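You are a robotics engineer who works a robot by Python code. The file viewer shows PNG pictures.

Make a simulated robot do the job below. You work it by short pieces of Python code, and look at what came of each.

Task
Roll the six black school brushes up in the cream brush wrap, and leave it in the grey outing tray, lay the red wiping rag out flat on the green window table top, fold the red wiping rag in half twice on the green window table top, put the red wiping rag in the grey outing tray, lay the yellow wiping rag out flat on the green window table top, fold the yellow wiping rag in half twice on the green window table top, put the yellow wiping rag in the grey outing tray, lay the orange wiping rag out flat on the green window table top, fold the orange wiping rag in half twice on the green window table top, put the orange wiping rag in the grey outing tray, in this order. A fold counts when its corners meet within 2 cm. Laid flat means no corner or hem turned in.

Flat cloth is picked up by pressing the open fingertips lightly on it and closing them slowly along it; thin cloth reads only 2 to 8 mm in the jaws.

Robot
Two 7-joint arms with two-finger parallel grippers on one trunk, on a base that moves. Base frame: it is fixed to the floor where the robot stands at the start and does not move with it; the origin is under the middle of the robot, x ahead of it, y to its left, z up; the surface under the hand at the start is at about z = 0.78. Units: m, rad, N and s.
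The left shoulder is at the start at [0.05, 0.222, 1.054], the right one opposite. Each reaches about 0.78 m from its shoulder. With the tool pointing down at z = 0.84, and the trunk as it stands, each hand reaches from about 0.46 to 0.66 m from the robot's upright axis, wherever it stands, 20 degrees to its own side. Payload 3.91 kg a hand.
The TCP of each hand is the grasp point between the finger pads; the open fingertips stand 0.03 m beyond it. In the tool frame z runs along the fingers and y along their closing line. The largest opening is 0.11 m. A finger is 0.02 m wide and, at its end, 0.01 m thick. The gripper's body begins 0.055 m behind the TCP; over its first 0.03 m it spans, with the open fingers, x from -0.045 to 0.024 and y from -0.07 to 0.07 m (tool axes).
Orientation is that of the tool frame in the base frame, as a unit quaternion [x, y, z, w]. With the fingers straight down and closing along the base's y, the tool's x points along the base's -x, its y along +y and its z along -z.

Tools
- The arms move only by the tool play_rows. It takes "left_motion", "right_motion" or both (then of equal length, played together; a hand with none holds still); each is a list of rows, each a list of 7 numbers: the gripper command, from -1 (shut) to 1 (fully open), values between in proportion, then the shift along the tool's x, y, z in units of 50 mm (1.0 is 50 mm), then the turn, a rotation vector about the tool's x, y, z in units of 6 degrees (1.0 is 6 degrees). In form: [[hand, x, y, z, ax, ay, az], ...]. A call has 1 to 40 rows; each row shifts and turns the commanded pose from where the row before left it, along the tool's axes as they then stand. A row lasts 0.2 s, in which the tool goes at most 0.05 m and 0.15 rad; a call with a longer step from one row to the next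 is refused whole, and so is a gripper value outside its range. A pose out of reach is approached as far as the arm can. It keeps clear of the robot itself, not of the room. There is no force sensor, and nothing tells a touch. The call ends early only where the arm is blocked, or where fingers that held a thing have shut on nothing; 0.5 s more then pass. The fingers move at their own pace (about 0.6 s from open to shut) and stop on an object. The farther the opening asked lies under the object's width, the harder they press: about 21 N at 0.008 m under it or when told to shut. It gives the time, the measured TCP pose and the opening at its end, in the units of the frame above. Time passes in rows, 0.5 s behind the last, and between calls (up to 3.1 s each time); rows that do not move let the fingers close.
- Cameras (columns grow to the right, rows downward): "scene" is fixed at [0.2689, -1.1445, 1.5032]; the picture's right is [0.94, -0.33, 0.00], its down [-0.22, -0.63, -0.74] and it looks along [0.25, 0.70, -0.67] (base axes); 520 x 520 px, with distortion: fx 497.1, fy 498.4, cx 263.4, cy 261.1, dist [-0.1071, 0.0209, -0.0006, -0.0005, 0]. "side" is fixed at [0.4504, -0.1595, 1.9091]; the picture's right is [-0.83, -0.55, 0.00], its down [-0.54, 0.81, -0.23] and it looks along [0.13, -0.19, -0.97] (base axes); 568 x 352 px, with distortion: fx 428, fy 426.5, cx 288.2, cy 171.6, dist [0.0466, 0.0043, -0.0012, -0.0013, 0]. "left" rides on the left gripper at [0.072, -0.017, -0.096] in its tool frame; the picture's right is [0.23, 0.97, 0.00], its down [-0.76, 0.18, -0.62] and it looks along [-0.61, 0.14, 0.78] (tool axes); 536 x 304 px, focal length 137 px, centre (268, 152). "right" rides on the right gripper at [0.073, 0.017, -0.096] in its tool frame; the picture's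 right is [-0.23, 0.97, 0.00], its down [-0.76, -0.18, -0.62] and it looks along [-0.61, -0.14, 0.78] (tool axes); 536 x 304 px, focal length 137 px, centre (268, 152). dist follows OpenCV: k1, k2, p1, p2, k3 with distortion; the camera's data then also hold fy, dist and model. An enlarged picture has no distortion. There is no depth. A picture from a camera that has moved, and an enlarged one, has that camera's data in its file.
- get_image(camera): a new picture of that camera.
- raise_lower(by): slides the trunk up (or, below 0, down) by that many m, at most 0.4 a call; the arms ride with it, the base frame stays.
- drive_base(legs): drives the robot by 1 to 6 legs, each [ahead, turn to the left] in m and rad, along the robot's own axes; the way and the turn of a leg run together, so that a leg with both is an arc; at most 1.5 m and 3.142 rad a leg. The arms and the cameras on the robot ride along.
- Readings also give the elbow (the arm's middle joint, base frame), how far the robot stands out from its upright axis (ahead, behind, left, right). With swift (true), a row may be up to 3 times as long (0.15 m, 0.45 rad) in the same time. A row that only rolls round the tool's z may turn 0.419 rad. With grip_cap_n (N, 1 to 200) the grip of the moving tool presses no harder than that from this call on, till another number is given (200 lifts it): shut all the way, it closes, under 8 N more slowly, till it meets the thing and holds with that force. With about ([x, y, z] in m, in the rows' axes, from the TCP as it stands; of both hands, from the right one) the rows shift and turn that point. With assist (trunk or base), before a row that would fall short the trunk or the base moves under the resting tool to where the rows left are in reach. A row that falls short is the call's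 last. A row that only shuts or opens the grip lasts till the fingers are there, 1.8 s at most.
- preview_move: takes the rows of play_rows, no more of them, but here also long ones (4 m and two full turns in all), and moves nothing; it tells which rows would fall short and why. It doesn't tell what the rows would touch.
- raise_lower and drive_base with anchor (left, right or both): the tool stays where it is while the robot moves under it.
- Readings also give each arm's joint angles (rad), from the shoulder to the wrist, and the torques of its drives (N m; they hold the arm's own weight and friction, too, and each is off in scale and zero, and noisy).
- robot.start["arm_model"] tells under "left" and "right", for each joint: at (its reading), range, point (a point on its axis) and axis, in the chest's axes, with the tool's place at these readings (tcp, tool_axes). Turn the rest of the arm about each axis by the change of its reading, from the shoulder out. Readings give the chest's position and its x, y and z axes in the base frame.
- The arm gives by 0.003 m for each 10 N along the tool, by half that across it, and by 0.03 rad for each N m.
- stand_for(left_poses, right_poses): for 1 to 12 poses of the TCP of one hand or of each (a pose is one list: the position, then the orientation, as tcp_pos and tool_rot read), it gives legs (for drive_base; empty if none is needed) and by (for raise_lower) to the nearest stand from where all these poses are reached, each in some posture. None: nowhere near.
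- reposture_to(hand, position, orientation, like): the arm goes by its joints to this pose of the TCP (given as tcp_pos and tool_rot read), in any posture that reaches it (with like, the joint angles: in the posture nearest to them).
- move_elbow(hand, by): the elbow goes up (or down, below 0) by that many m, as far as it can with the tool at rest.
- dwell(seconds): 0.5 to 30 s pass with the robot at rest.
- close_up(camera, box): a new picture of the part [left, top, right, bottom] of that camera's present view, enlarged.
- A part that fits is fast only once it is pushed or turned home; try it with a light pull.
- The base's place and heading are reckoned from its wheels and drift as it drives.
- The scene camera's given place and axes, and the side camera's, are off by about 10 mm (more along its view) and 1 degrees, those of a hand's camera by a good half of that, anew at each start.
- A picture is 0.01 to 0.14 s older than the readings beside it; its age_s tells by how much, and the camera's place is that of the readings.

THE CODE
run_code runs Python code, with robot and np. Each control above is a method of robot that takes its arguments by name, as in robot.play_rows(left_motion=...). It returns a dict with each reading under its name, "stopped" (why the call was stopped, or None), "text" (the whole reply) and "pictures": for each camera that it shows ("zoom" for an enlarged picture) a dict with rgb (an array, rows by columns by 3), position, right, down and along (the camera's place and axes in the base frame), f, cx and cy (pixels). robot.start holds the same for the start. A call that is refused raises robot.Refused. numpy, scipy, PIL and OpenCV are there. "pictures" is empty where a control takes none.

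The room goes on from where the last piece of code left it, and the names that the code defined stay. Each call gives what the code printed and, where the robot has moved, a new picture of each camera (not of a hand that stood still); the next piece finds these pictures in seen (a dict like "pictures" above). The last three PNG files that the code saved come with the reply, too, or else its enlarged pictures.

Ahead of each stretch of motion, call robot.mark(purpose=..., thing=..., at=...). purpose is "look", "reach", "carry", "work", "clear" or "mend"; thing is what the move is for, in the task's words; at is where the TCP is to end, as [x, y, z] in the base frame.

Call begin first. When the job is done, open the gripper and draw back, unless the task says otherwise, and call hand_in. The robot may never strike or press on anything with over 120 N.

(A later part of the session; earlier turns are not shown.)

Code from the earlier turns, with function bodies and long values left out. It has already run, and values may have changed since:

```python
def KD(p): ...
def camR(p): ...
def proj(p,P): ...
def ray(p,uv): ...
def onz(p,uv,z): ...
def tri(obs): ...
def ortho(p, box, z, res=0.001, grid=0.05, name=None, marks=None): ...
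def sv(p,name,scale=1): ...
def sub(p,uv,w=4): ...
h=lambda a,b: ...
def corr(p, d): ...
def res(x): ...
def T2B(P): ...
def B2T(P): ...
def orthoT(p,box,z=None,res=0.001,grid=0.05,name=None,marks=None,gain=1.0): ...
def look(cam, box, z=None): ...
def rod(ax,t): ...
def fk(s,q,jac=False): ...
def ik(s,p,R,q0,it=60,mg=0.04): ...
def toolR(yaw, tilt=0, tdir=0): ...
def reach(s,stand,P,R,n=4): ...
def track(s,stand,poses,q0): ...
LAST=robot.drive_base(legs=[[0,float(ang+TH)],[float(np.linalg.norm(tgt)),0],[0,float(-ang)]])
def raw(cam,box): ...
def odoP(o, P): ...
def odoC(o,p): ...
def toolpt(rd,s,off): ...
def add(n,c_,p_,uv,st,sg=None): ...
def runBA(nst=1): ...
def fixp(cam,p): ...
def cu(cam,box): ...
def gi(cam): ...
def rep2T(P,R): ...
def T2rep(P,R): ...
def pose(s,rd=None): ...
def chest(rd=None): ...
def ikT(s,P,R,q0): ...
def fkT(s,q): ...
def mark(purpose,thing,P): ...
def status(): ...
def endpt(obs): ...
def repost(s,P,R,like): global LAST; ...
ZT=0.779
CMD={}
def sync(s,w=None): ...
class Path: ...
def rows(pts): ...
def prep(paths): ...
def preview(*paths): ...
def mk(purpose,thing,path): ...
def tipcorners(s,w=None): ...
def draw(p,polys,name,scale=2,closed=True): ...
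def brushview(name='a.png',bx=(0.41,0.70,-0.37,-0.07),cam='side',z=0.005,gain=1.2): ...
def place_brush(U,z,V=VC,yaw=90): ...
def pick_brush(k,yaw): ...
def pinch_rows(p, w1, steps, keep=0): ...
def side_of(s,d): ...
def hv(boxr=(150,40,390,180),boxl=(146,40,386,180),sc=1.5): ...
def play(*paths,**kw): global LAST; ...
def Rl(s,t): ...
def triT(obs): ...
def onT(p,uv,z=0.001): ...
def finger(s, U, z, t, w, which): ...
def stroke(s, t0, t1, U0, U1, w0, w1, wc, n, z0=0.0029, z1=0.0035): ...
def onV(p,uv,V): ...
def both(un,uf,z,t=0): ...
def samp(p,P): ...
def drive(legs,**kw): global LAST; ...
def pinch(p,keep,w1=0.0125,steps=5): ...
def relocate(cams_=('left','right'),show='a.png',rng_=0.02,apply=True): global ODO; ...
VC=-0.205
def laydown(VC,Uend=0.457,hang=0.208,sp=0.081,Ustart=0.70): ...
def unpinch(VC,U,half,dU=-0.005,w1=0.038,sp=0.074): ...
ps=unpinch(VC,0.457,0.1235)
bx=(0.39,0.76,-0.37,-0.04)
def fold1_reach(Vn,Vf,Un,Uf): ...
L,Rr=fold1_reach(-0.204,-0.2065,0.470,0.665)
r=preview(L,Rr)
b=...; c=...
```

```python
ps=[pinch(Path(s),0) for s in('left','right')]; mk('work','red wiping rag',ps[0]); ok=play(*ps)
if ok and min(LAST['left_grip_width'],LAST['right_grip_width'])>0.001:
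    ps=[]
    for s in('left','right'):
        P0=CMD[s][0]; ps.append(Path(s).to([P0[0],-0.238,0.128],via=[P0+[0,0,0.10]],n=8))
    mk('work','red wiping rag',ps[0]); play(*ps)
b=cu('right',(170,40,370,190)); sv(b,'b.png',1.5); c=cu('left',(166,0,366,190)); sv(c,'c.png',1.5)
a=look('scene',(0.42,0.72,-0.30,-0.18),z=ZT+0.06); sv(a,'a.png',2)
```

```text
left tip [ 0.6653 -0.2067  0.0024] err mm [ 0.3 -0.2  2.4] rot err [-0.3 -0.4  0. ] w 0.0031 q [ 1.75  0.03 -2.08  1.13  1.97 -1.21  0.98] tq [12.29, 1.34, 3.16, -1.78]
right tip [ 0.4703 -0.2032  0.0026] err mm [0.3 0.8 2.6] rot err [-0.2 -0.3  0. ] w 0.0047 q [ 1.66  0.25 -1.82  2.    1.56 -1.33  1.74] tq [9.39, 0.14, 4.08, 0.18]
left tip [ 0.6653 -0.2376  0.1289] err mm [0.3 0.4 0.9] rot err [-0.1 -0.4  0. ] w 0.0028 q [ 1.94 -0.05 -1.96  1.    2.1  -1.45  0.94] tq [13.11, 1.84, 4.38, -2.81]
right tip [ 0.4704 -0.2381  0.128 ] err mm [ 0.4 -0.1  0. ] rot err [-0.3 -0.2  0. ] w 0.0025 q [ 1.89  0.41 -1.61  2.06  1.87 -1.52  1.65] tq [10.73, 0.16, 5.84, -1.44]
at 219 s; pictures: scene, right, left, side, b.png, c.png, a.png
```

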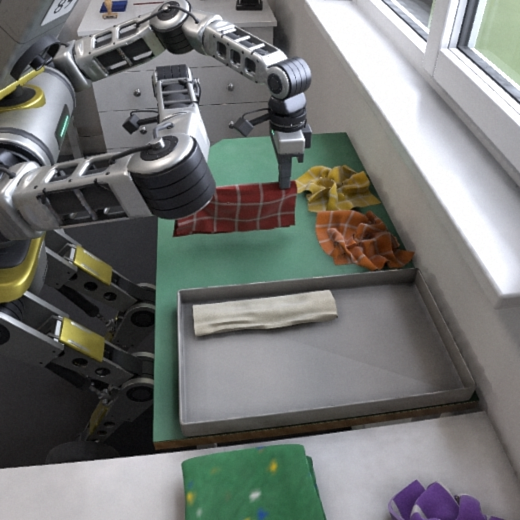

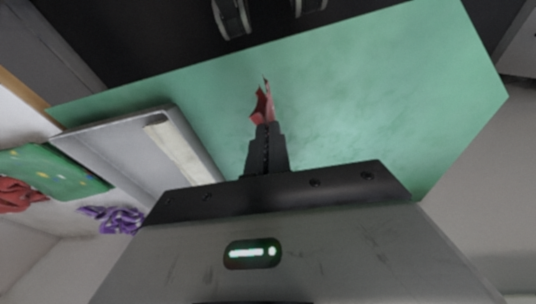

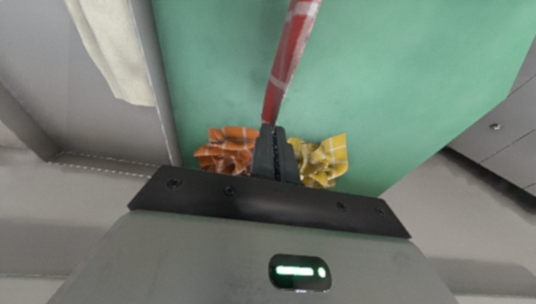

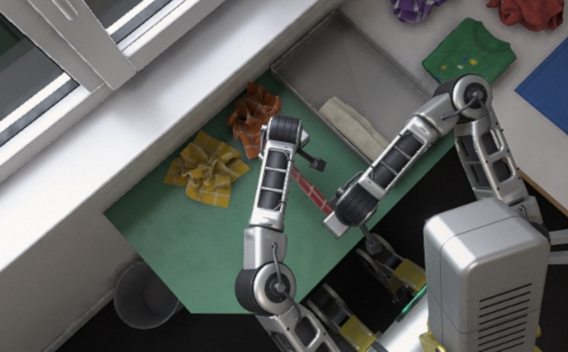

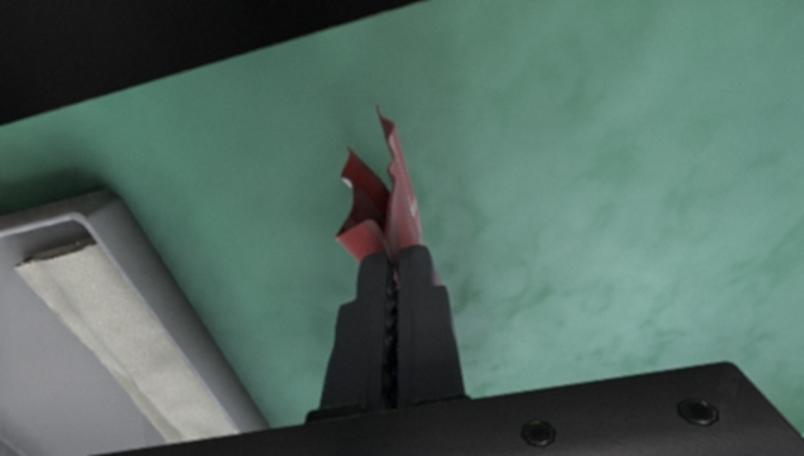

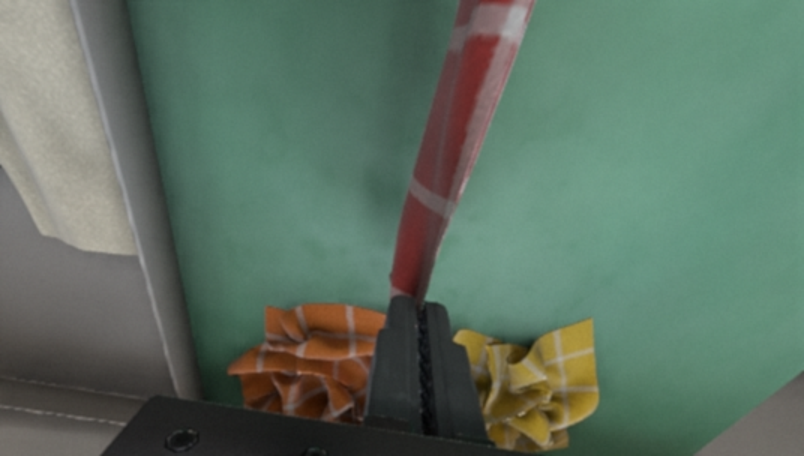

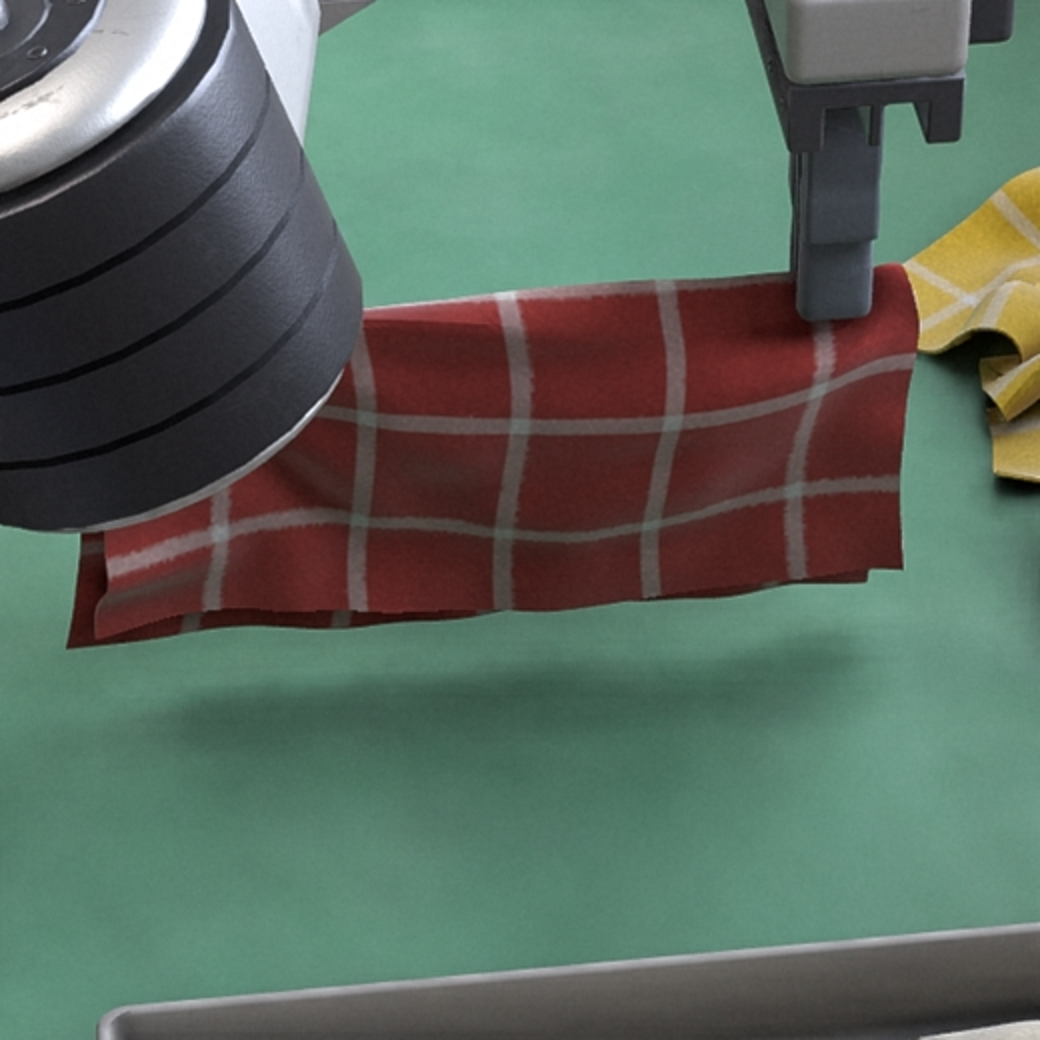

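```python
def lay_fold(s,dirv,hang,travel,yaw,tilt=25,zend=0.011):
    # lay a hanging fold down along dirv (unit vector in the table plane); the fingers lean back toward the hems
    P0=CMD[s][0]; d=np.array([*dirv,0.]); B=np.array([P0[0],P0[1],0.]); tdir=np.degrees(np.arctan2(-d[1],-d[0]))
    p=Path(s).to(B+d*0.006+[0,0,hang+0.001],n=2,ease=False)
    p.to(B+d*travel+[0,0,zend],toolR(yaw,tilt,tdir),via=[B+d*0.045+[0,0,hang-0.018],B+d*(travel-0.02)+[0,0,0.03]],n=11,ease=False,rt=(0.15,1))
    return p
def release_fold(p,dirv,yaw,w1=0.03):
    # the leading finger opens away and the hand straightens; then up
    d=np.array([*dirv,0.]); P,R,_=p.end; tdir=np.degrees(np.arctan2(-d[1],-d[0]))
    for w,t,dz in((0.014,21,0.001),(w1,14,0.004)):
        R2=toolR(yaw,t,tdir); y=R2[:,1]*np.sign(R2[:,1]@d); p.add(P+[0,0,dz]+y*w/2,R2,w)
    p.wait(1); return p
ps=[release_fold(lay_fold(s,(0,1),0.110,0.122,180),(0,1),180).to(d=[0,0.012,0.04],R=toolR(180),n=4) for s in('left','right')]
r=preview(*ps)
if 'every row' in r['text']:
    mk('work','red wiping rag',ps[0]); play(*ps)
    a=look('scene',(0.42,0.72,-0.26,-0.08),z=ZT); sv(a,'a.png',2)
    b=cu('right',(100,40,370,190)); sv(b,'b.png',1.5); c=cu('left',(60,0,366,190)); sv(c,'c.png',1.5)
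```

```text
20 rows: every row is in reach
left tip [ 0.6654 -0.0883  0.0519] err mm [0.4 1.1 0.5] rot err [-0.1 -0.4  0.1] w 0.0298 q [ 1.89  0.38 -2.07  1.4   1.94 -1.27  0.88] tq [13.32, 0.41, 5.27, -2.09]
right tip [ 0.4707 -0.0888  0.0511] err mm [ 0.7  0.7 -0.3] rot err [-0.2  0.1 -0.3] w 0.0295 q [ 1.74 -0.11 -1.71  1.63  1.73 -1.4   1.73] tq [11.98, 0.91, 6.59, -0.76]
at 224 s; pictures: scene, right, left, side, a.png, b.png, c.png
```

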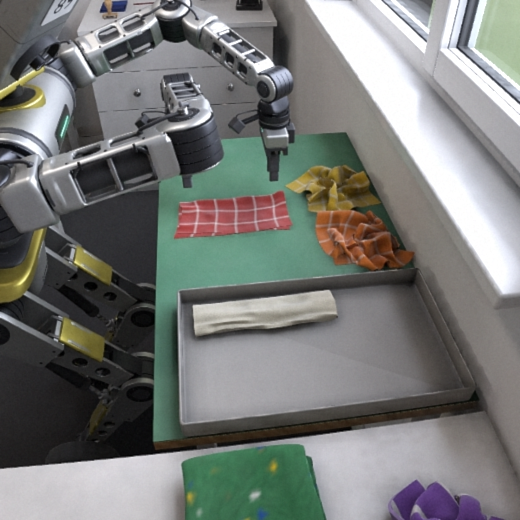

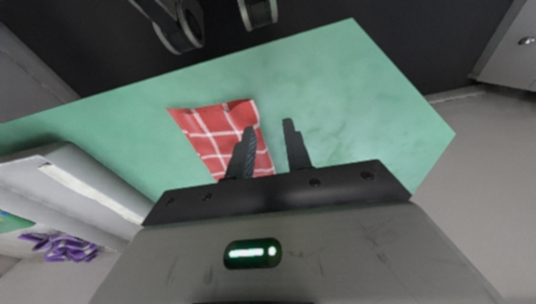

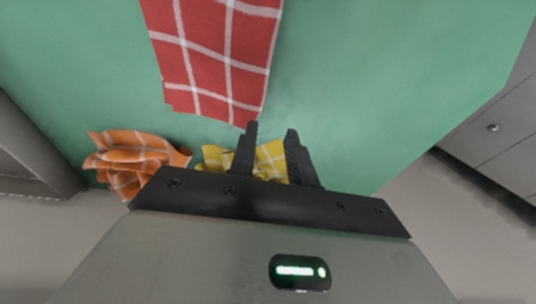

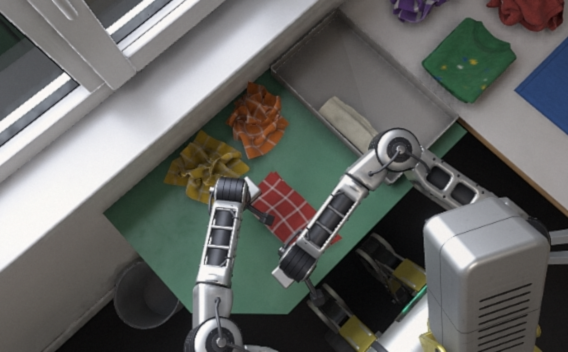

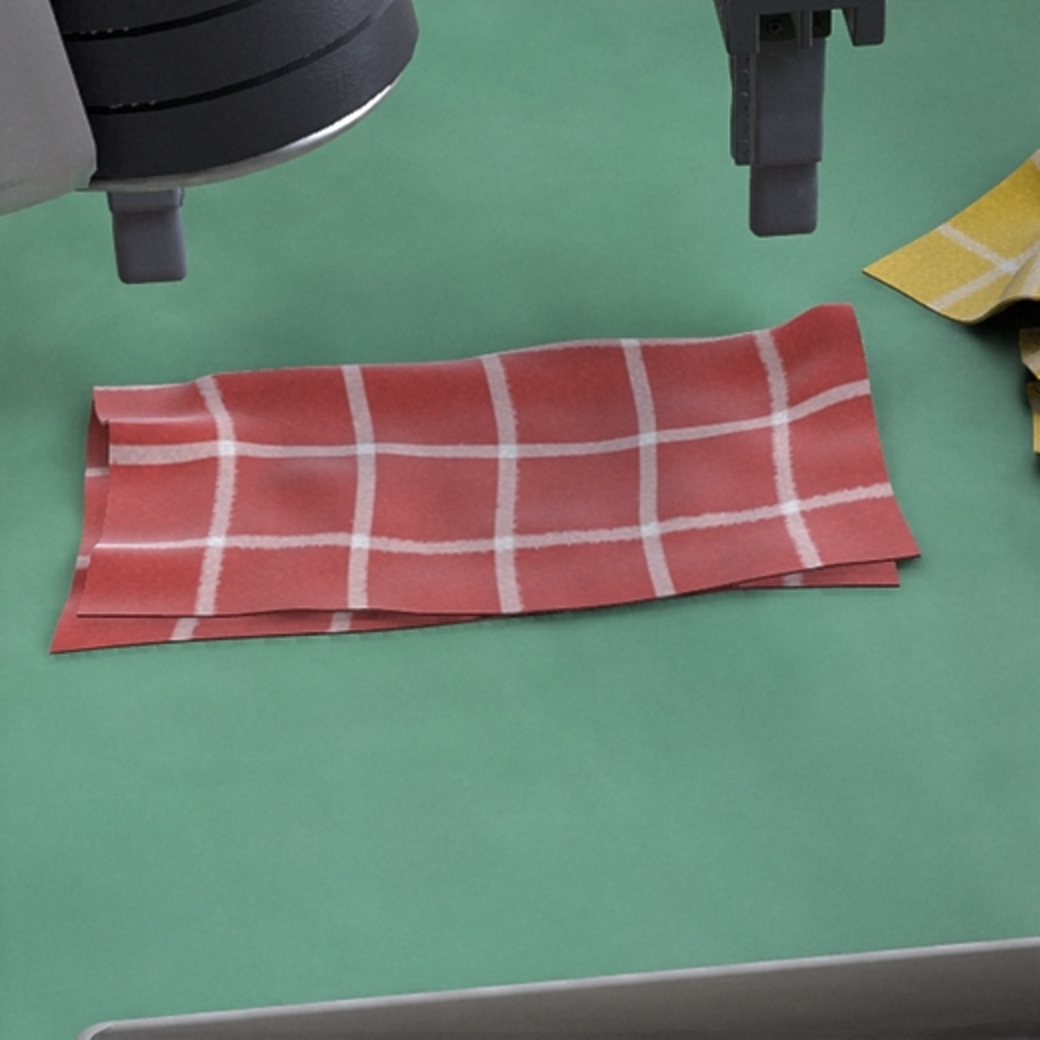

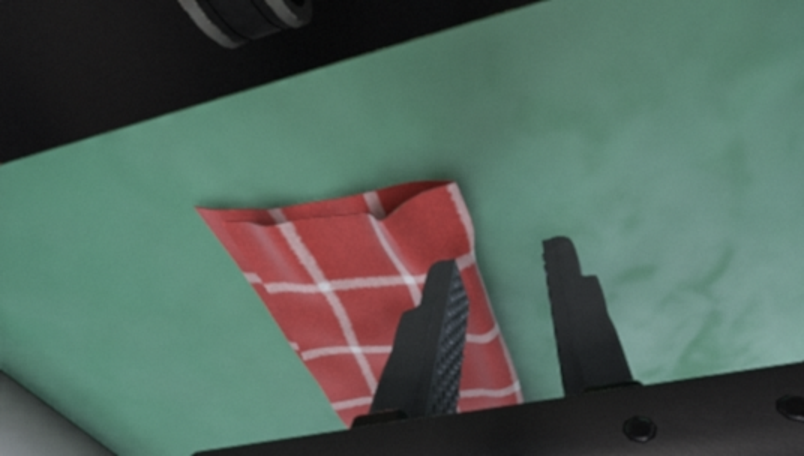

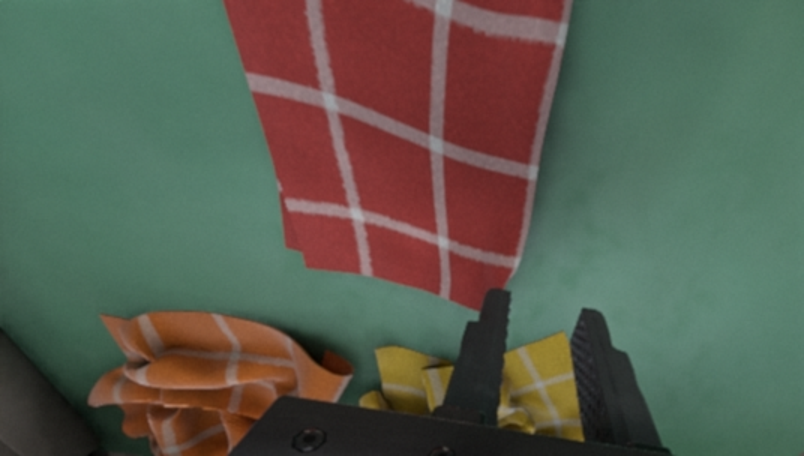

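```python
B_=onT(a,[h(49,654),h(899,586)],0.0015); T_=onT(a,[h(76,616),h(921,556)],0.004)
print(B_,T_,T_-B_,np.linalg.norm(T_-B_,axis=1))
print(onT(c,[(286/1.5,247/1.5)],0.0015),onT(c,[(305/1.5,266/1.5)],0.004),onT(b,[(195/1.5,206/1.5)],0.0015),onT(b,[(222/1.5,222/1.5)],0.004))
print('mid stripe',onT(a,[h(511,613),h(505,545),h(507,450),h(490,357)],0.004),'fold ends',onT(a,[h(93,387),h(850,305)],0.008))
bx=(0.41,0.72,-0.26,-0.07); orthoT(a,bx,z=ZT+0.003,res=0.0004,grid=0.02,name='a.png');
```

```text
[[ 0.4329 -0.2256  0.0015]
 [ 0.6847 -0.225   0.0015]] [[ 0.441  -0.2124  0.004 ]
 [ 0.693  -0.215   0.004 ]] [[0.0082 0.0132 0.0025]
 [0.0083 0.0101 0.0025]] [0.0158 0.0133]
[[ 0.684  -0.2243  0.0015]] [[ 0.6915 -0.2148  0.004 ]] [[ 0.4327 -0.2254  0.0015]] [[ 0.4416 -0.2163  0.004 ]]
mid stripe [[ 0.5682 -0.2264  0.004 ]
 [ 0.5693 -0.1948  0.004 ]
 [ 0.574  -0.1487  0.004 ]
 [ 0.5729 -0.1     0.004 ]] fold ends [[ 0.4472 -0.1063  0.008 ]
 [ 0.6909 -0.0912  0.008 ]]
at 224 s; pictures: a.png
```

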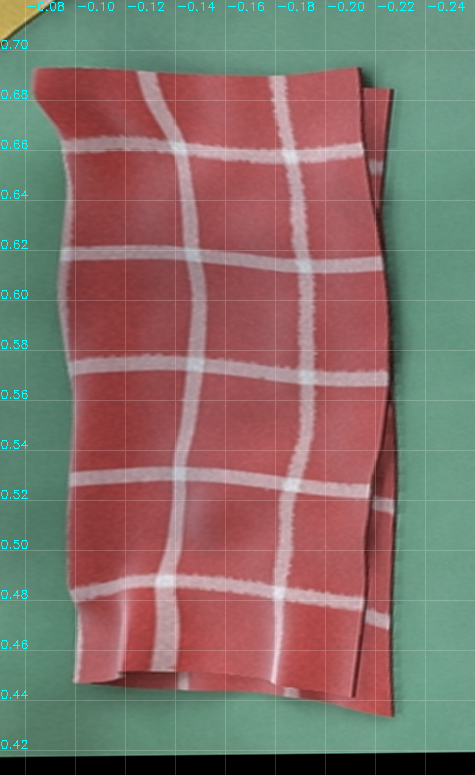

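```python
def smooth(s,at,dv,z=0.0036,w=0.024,yaw=180,n=6):
    P0=CMD[s][0]; Q=np.array([*at,z])
    p=Path(s).to(Q+[0,0,0.008],toolR(yaw),w,via=[Q+[0,0.01,0.045]],n=n).to(Q,n=2).wait(1).to(d=[*dv,0],n=4).wait(1)
    return p
L=smooth('left',(0.668,-0.178),(-0.0085,-0.011)); Rr=smooth('right',(0.468,-0.178),(-0.0085,-0.013))
mk('work','red wiping rag',L); play(L,Rr)
a=look('scene',(0.42,0.72,-0.26,-0.08),z=ZT); sv(a,'a.png',2)
b=cu('right',(150,40,370,190)); sv(b,'b.png',1.5); c=cu('left',(150,40,366,190)); sv(c,'c.png',1.5)
```

```text
left tip [ 0.6605 -0.1887  0.0046] err mm [1.  0.3 1. ] rot err [ 0.  -0.2  0. ] w 0.0236 q [ 1.76  0.1  -2.05  1.21  1.93 -1.22  1.  ] tq [13.51, 0.54, 4.6, -1.97]
right tip [ 0.4601 -0.1906  0.0038] err mm [0.6 0.4 0.2] rot err [-0.1 -0.1 -0.3] w 0.0236 q [ 1.7   0.2  -1.84  2.    1.58 -1.3   1.79] tq [10.84, 0.92, 4.96, 0.74]
at 227 s; pictures: scene, right, left, side, a.png, b.png, c.png
```

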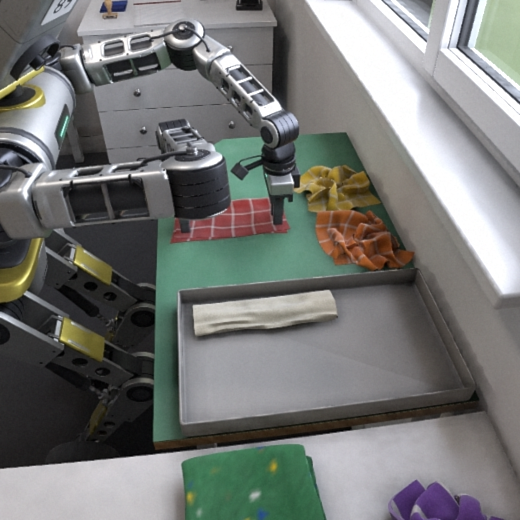

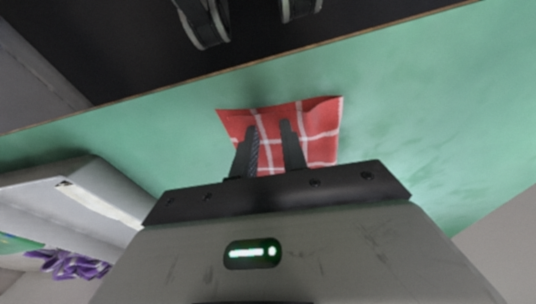

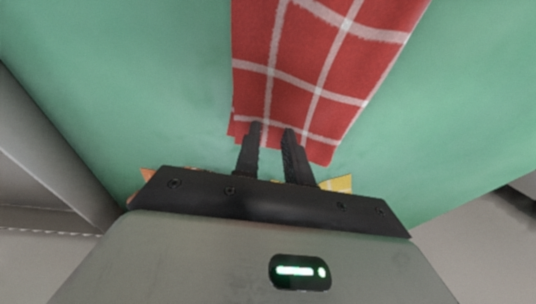

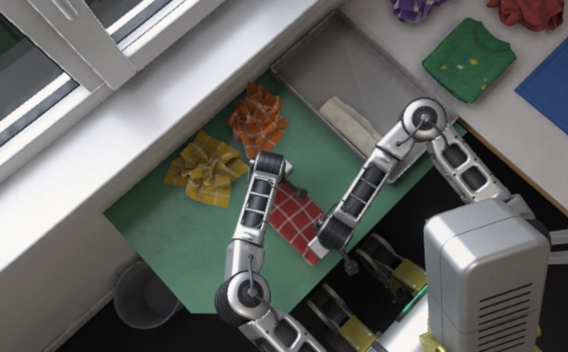

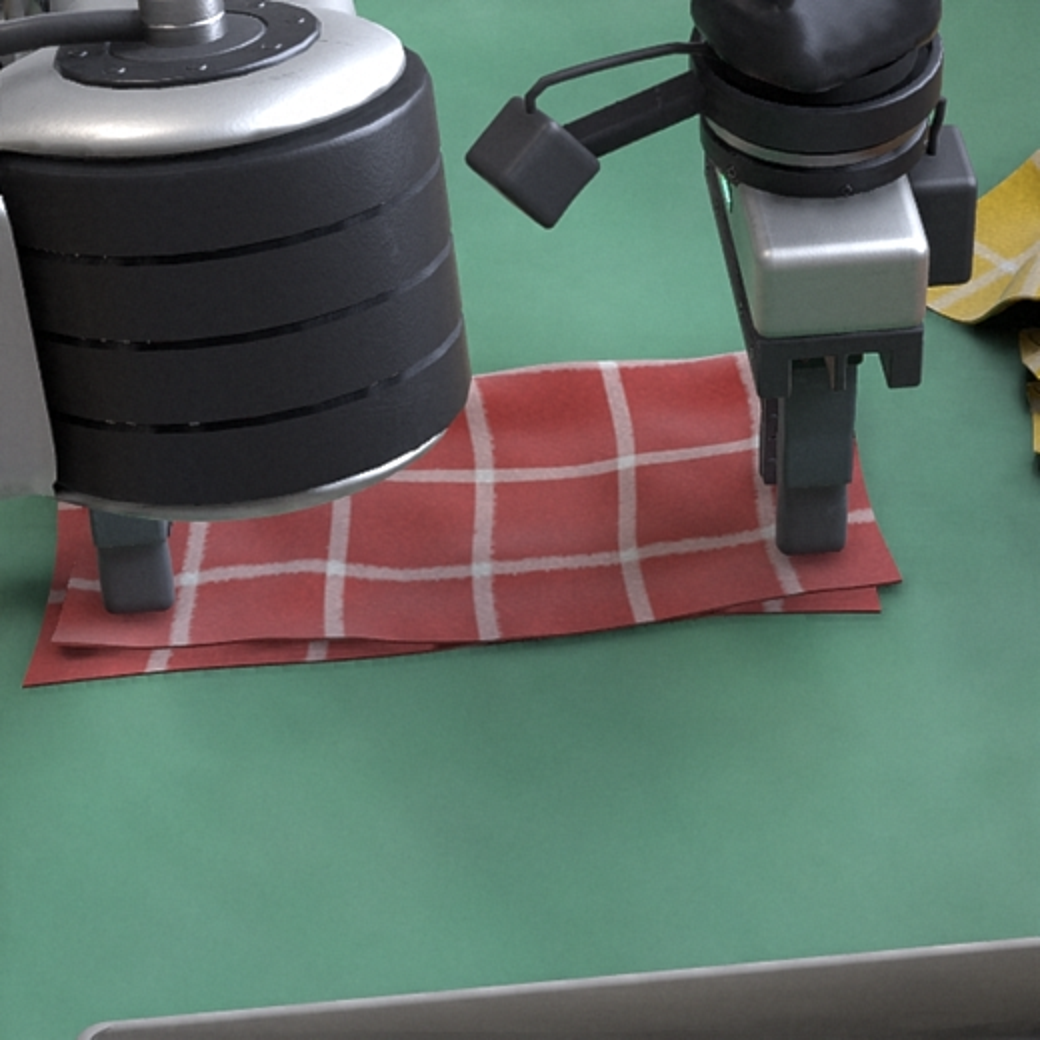

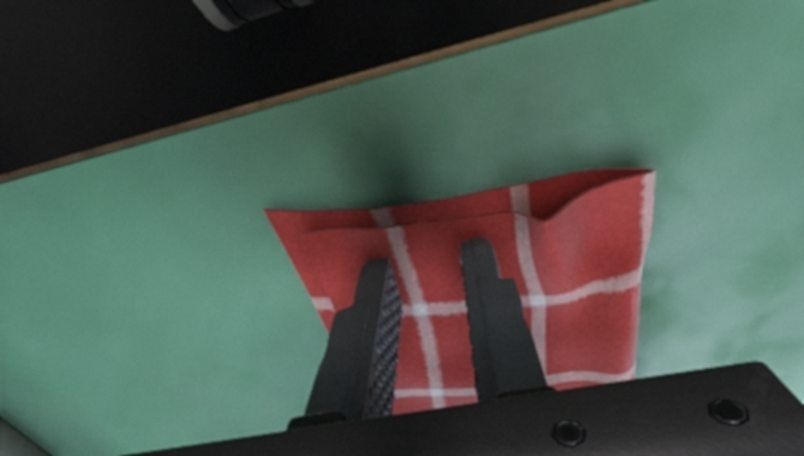

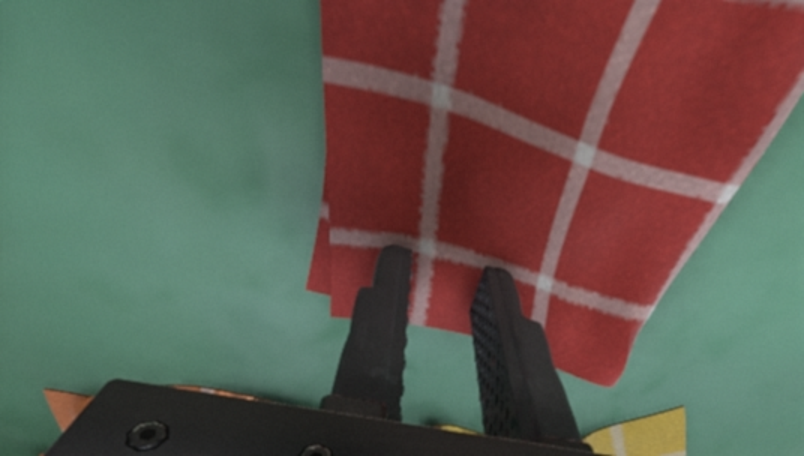

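```python
B_=onT(a,[h(22,687),h(880,611)],0.0015); T_=onT(a,[h(51,643),h(902,581)],0.0045)
print(B_,T_,T_-B_,np.linalg.norm(T_-B_,axis=1))
print('mid stripe',onT(a,[h(489,640),h(483,571),h(484,474),h(476,380)],0.004), 'fold',onT(b,[(655/1.5,171/1.5)],0.006),onT(c,[(612/1.5,386/1.5)],0.006))
P0=CMD['left'][0]; L=Path('left').to([0.63,0.03,0.08],toolR(180),0.04,via=[P0+[0,0,0.07],[0.64,-0.06,0.09]],n=11)
P0=CMD['right'][0]; Rr=Path('right').to([0.549,-0.174,0.03],toolR(-90),0.044,via=[P0+[0,0,0.05],[0.51,-0.18,0.06]],n=14,rt=(0.15,1))
r=preview(L,Rr)
if 'every row' in r['text']:
    mk('reach','red wiping rag',Rr); play(L,Rr)
    bx=(0.40,0.71,-0.27,-0.08); b=cu('right',(60,0,480,190)); orthoT(b,bx,z=ZT+0.004,res=0.0004,grid=0.02,name='b.png')
    orthoT(look('side',bx),bx,z=ZT+0.004,res=0.0004,grid=0.02,name='a.png',gain=1.3)
```

```text
[[ 0.4252 -0.2393  0.0015]
 [ 0.6771 -0.2357  0.0015]] [[ 0.4338 -0.2243  0.0045]
 [ 0.6852 -0.2264  0.0045]] [[0.0086 0.015  0.003 ]
 [0.0081 0.0093 0.003 ]] [0.0176 0.0127]
mid stripe [[ 0.5608 -0.2377  0.004 ]
 [ 0.5617 -0.2062  0.004 ]
 [ 0.5659 -0.1598  0.004 ]
 [ 0.5675 -0.1116  0.004 ]] fold [[ 0.4394 -0.1177  0.006 ]] [[ 0.692  -0.1052  0.006 ]]
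14 rows: every row is in reach
left tip [0.6302 0.0301 0.081 ] err mm [0.2 0.1 1. ] rot err [ 0.2 -0.3  0.1] w 0.0387 q [ 2.05  0.74 -2.14  1.64  1.9  -1.32  0.75] tq [11.27, -2.16, 5.29, -1.86]
right tip [ 0.5499 -0.1738  0.029 ] err mm [ 0.9  0.2 -1. ] rot err [-0.   0.3  0. ] w 0.0425 q [ 1.66  0.16 -1.74  1.64  1.66 -1.41 -0.11] tq [12.89, 0.16, 6.48, 0.04]
at 230 s; pictures: scene, right, left, side, b.png, a.png
```

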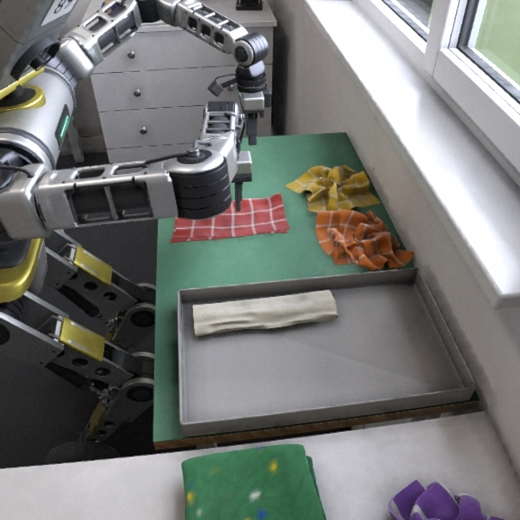

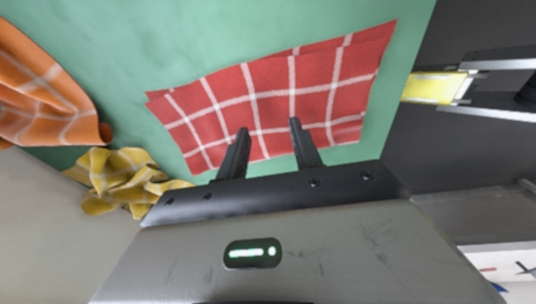

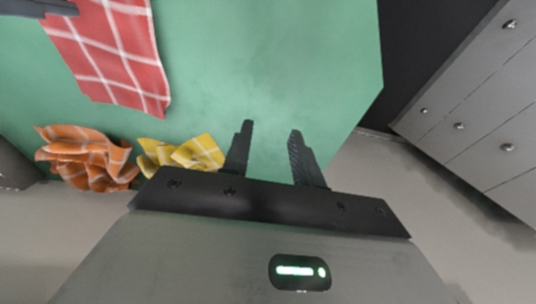

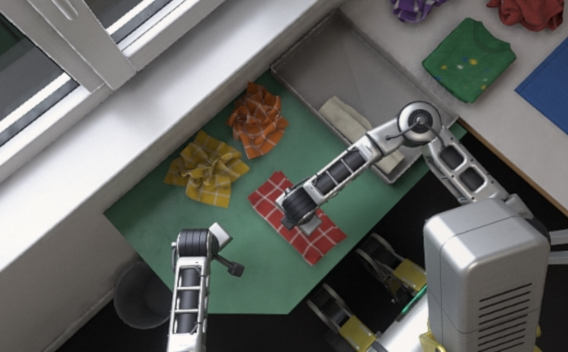

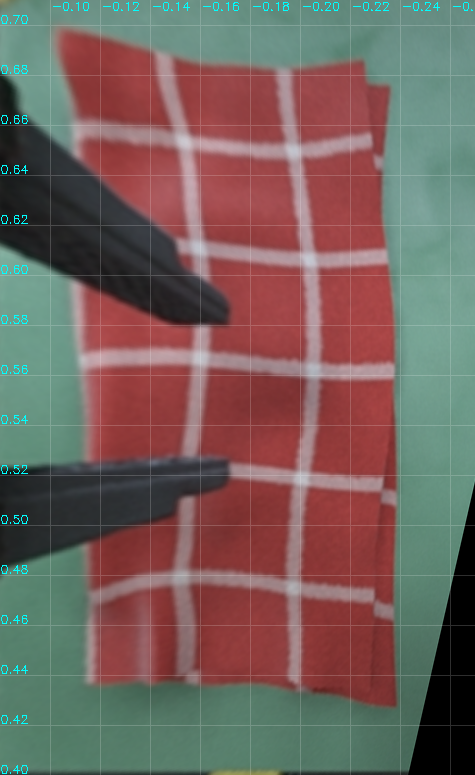

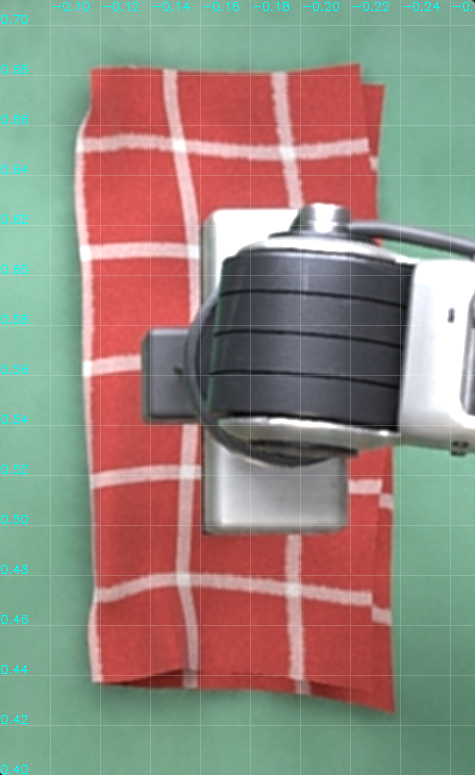

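```python
import inspect
status()
print(CMD)
```

```text
left tcp [0.63   0.0301 0.89  ] tip [0.6302 0.0301 0.86  ] z [ 0.01  0.   -1.  ] yaw -179.9 w 0.0387 q [ 2.05  0.74 -2.14  1.64  1.9  -1.32  0.75] tq [11.27, -2.16, 5.29, -1.86, -0.15, 0.01, -0.12] elb z 1.145
right tcp [ 0.5501 -0.1738  0.838 ] tip [ 0.5499 -0.1738  0.808 ] z [-0.01 -0.   -1.  ] yaw -90.0 w 0.0425 q [ 1.66  0.16 -1.74  1.64  1.66 -1.41 -0.11] tq [12.89, 0.16, 6.48, 0.04, -0.18, -0.05, 0.12] elb z 1.074
t 230.2 stopped None chest [ 0.1534 -0.206   1.0492]
{'left': (array([0.63, 0.03, 0.08]), array([[-1.,  0., -0.],
       [ 0.,  1., -0.],
       [-0.,  0., -1.]]), np.float64(0.04)), 'right': (array([ 0.549, -0.174,  0.03 ]), array([[ 0., -1.,  0.],
       [-1., -0., -0.],
       [ 0.,  0., -1.]]), np.float64(0.044))}
at 230 s; pictures: none, as the robot has not moved
```

```python
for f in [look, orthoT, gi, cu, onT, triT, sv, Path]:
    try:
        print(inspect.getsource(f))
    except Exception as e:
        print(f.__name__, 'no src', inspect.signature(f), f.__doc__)
ps=gi('scene'); pd=gi('side'); pr=gi('right')
sv(ps,'a.png',2); sv(pd,'b.png',2); sv(pr,'c.png',2)
```

```text
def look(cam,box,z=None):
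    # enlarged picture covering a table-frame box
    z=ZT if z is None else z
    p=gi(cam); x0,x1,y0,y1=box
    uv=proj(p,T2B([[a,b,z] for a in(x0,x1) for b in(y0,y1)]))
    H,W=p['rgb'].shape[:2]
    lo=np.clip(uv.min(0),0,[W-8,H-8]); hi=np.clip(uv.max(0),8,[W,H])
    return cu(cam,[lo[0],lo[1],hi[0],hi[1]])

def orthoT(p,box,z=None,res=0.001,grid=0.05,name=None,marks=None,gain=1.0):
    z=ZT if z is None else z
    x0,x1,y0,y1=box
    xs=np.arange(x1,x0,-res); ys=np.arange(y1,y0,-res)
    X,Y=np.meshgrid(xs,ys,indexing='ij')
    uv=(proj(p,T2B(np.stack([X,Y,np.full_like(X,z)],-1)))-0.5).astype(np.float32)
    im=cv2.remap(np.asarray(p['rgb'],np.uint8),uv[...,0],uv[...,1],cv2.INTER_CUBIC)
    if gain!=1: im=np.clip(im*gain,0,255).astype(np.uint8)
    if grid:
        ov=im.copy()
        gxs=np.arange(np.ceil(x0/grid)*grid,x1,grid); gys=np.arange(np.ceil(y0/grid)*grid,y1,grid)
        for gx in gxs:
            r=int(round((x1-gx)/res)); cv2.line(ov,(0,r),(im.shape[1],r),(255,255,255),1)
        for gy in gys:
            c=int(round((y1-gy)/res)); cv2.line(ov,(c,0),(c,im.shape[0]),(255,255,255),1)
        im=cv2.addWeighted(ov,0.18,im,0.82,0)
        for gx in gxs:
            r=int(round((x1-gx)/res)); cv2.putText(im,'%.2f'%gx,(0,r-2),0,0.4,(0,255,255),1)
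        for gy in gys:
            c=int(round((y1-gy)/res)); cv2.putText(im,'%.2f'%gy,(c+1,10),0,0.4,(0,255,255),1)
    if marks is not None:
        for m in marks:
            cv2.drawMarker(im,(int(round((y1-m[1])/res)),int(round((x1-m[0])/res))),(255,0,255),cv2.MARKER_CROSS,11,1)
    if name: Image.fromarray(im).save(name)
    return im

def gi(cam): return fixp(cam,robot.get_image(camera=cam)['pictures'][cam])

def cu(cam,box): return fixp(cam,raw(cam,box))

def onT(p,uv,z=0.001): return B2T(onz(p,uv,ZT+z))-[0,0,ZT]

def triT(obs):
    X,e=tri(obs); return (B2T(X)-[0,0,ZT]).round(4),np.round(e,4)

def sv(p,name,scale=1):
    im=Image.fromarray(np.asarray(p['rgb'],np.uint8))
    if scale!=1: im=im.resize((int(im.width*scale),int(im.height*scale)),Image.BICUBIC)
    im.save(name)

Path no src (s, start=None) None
at 230 s; pictures: a.png, b.png, c.png
```

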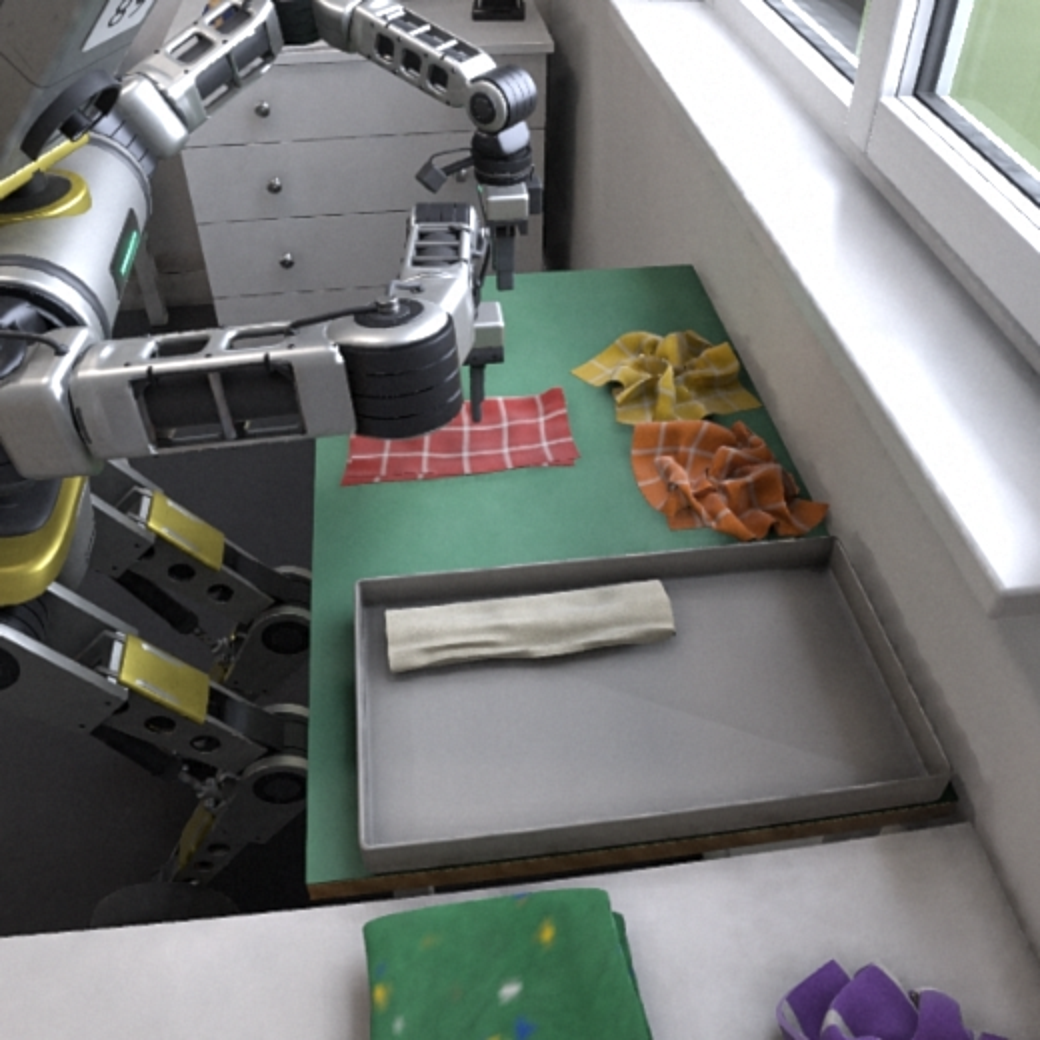

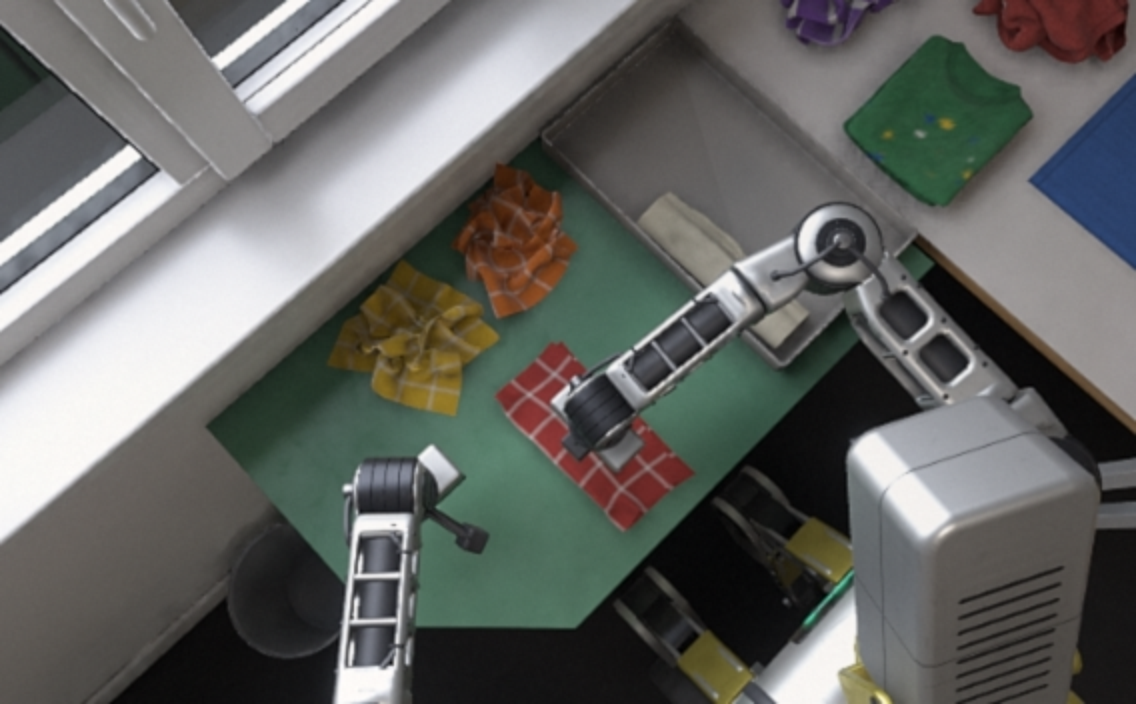

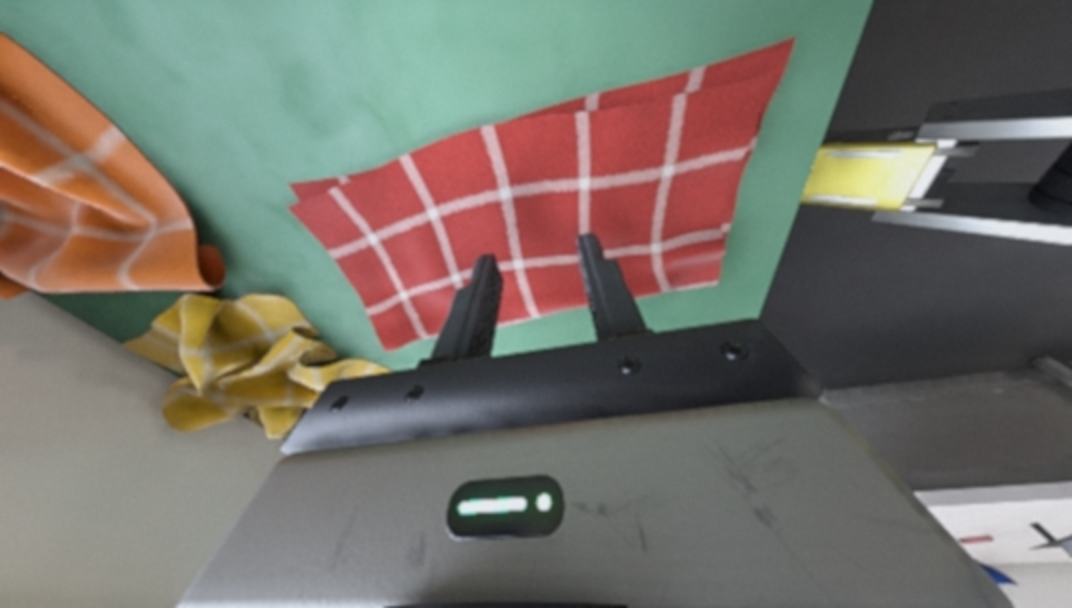

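```python
p=Path('right').to([0.550,-0.174,0.008],toolR(-89),0.042,n=3).to([0.550,-0.174,0.002],n=2).wait(1)
pinch(p,0)
mk('reach','red wiping rag',p)
play(p)
sv(gi('right'),'c.png',2)
q=look('scene',(0.40,0.72,-0.28,-0.08)); sv(q,'a.png',1)
```

```text
right tip [ 0.5512 -0.1737  0.0034] err mm [1.2 0.3 1.4] rot err [ 0.  -0.2 -0.1] w 0.0047 q [ 1.62  0.16 -1.78  1.63  1.6  -1.37 -0.12] tq [11.26, 0.68, 4.69, 0.32]
at 238 s; pictures: scene, right, side, c.png, a.png
```

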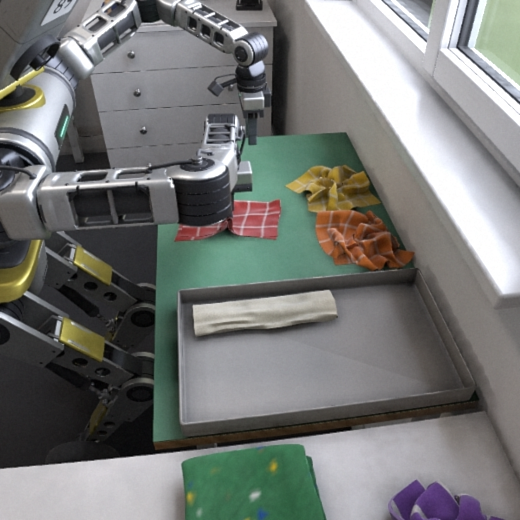

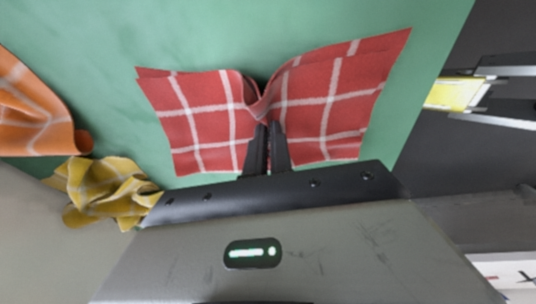

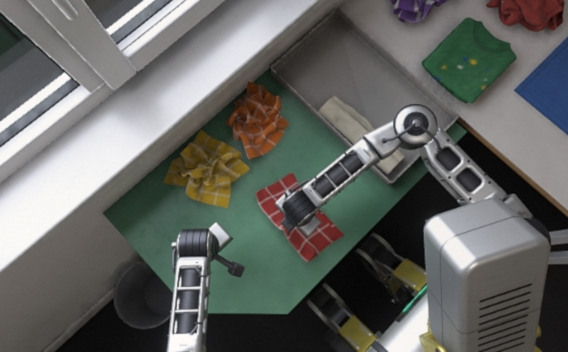

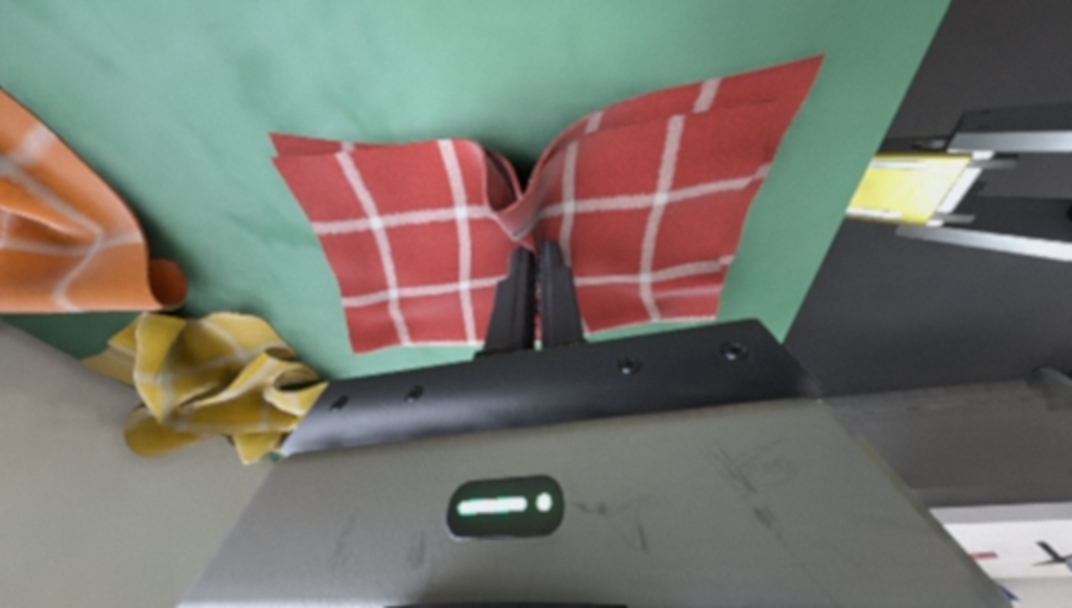

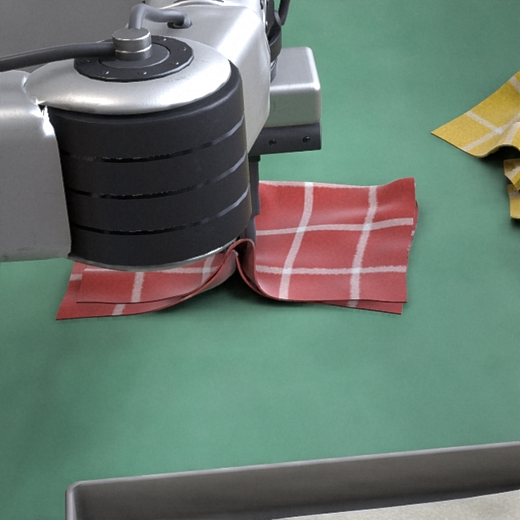

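```python
p=Path('right').to([0.60,-0.174,0.128],toolR(-90),via=[[0.552,-0.174,0.07]],n=10)
mk('work','red wiping rag',p)
play(p)
sv(gi('right'),'c.png',2)
q=look('scene',(0.45,0.75,-0.28,-0.08),z=ZT+0.05); sv(q,'a.png',2)
```

```text
right tip [ 0.6014 -0.1742  0.1274] err mm [ 1.4 -0.2 -0.6] rot err [-0.1 -0.1 -0.1] w 0.0022 q [ 1.8   0.12 -1.63  1.38  1.8  -1.59 -0.3 ] tq [13.62, 0.79, 6.03, -0.46]
at 241 s; pictures: scene, right, side, c.png, a.png
```

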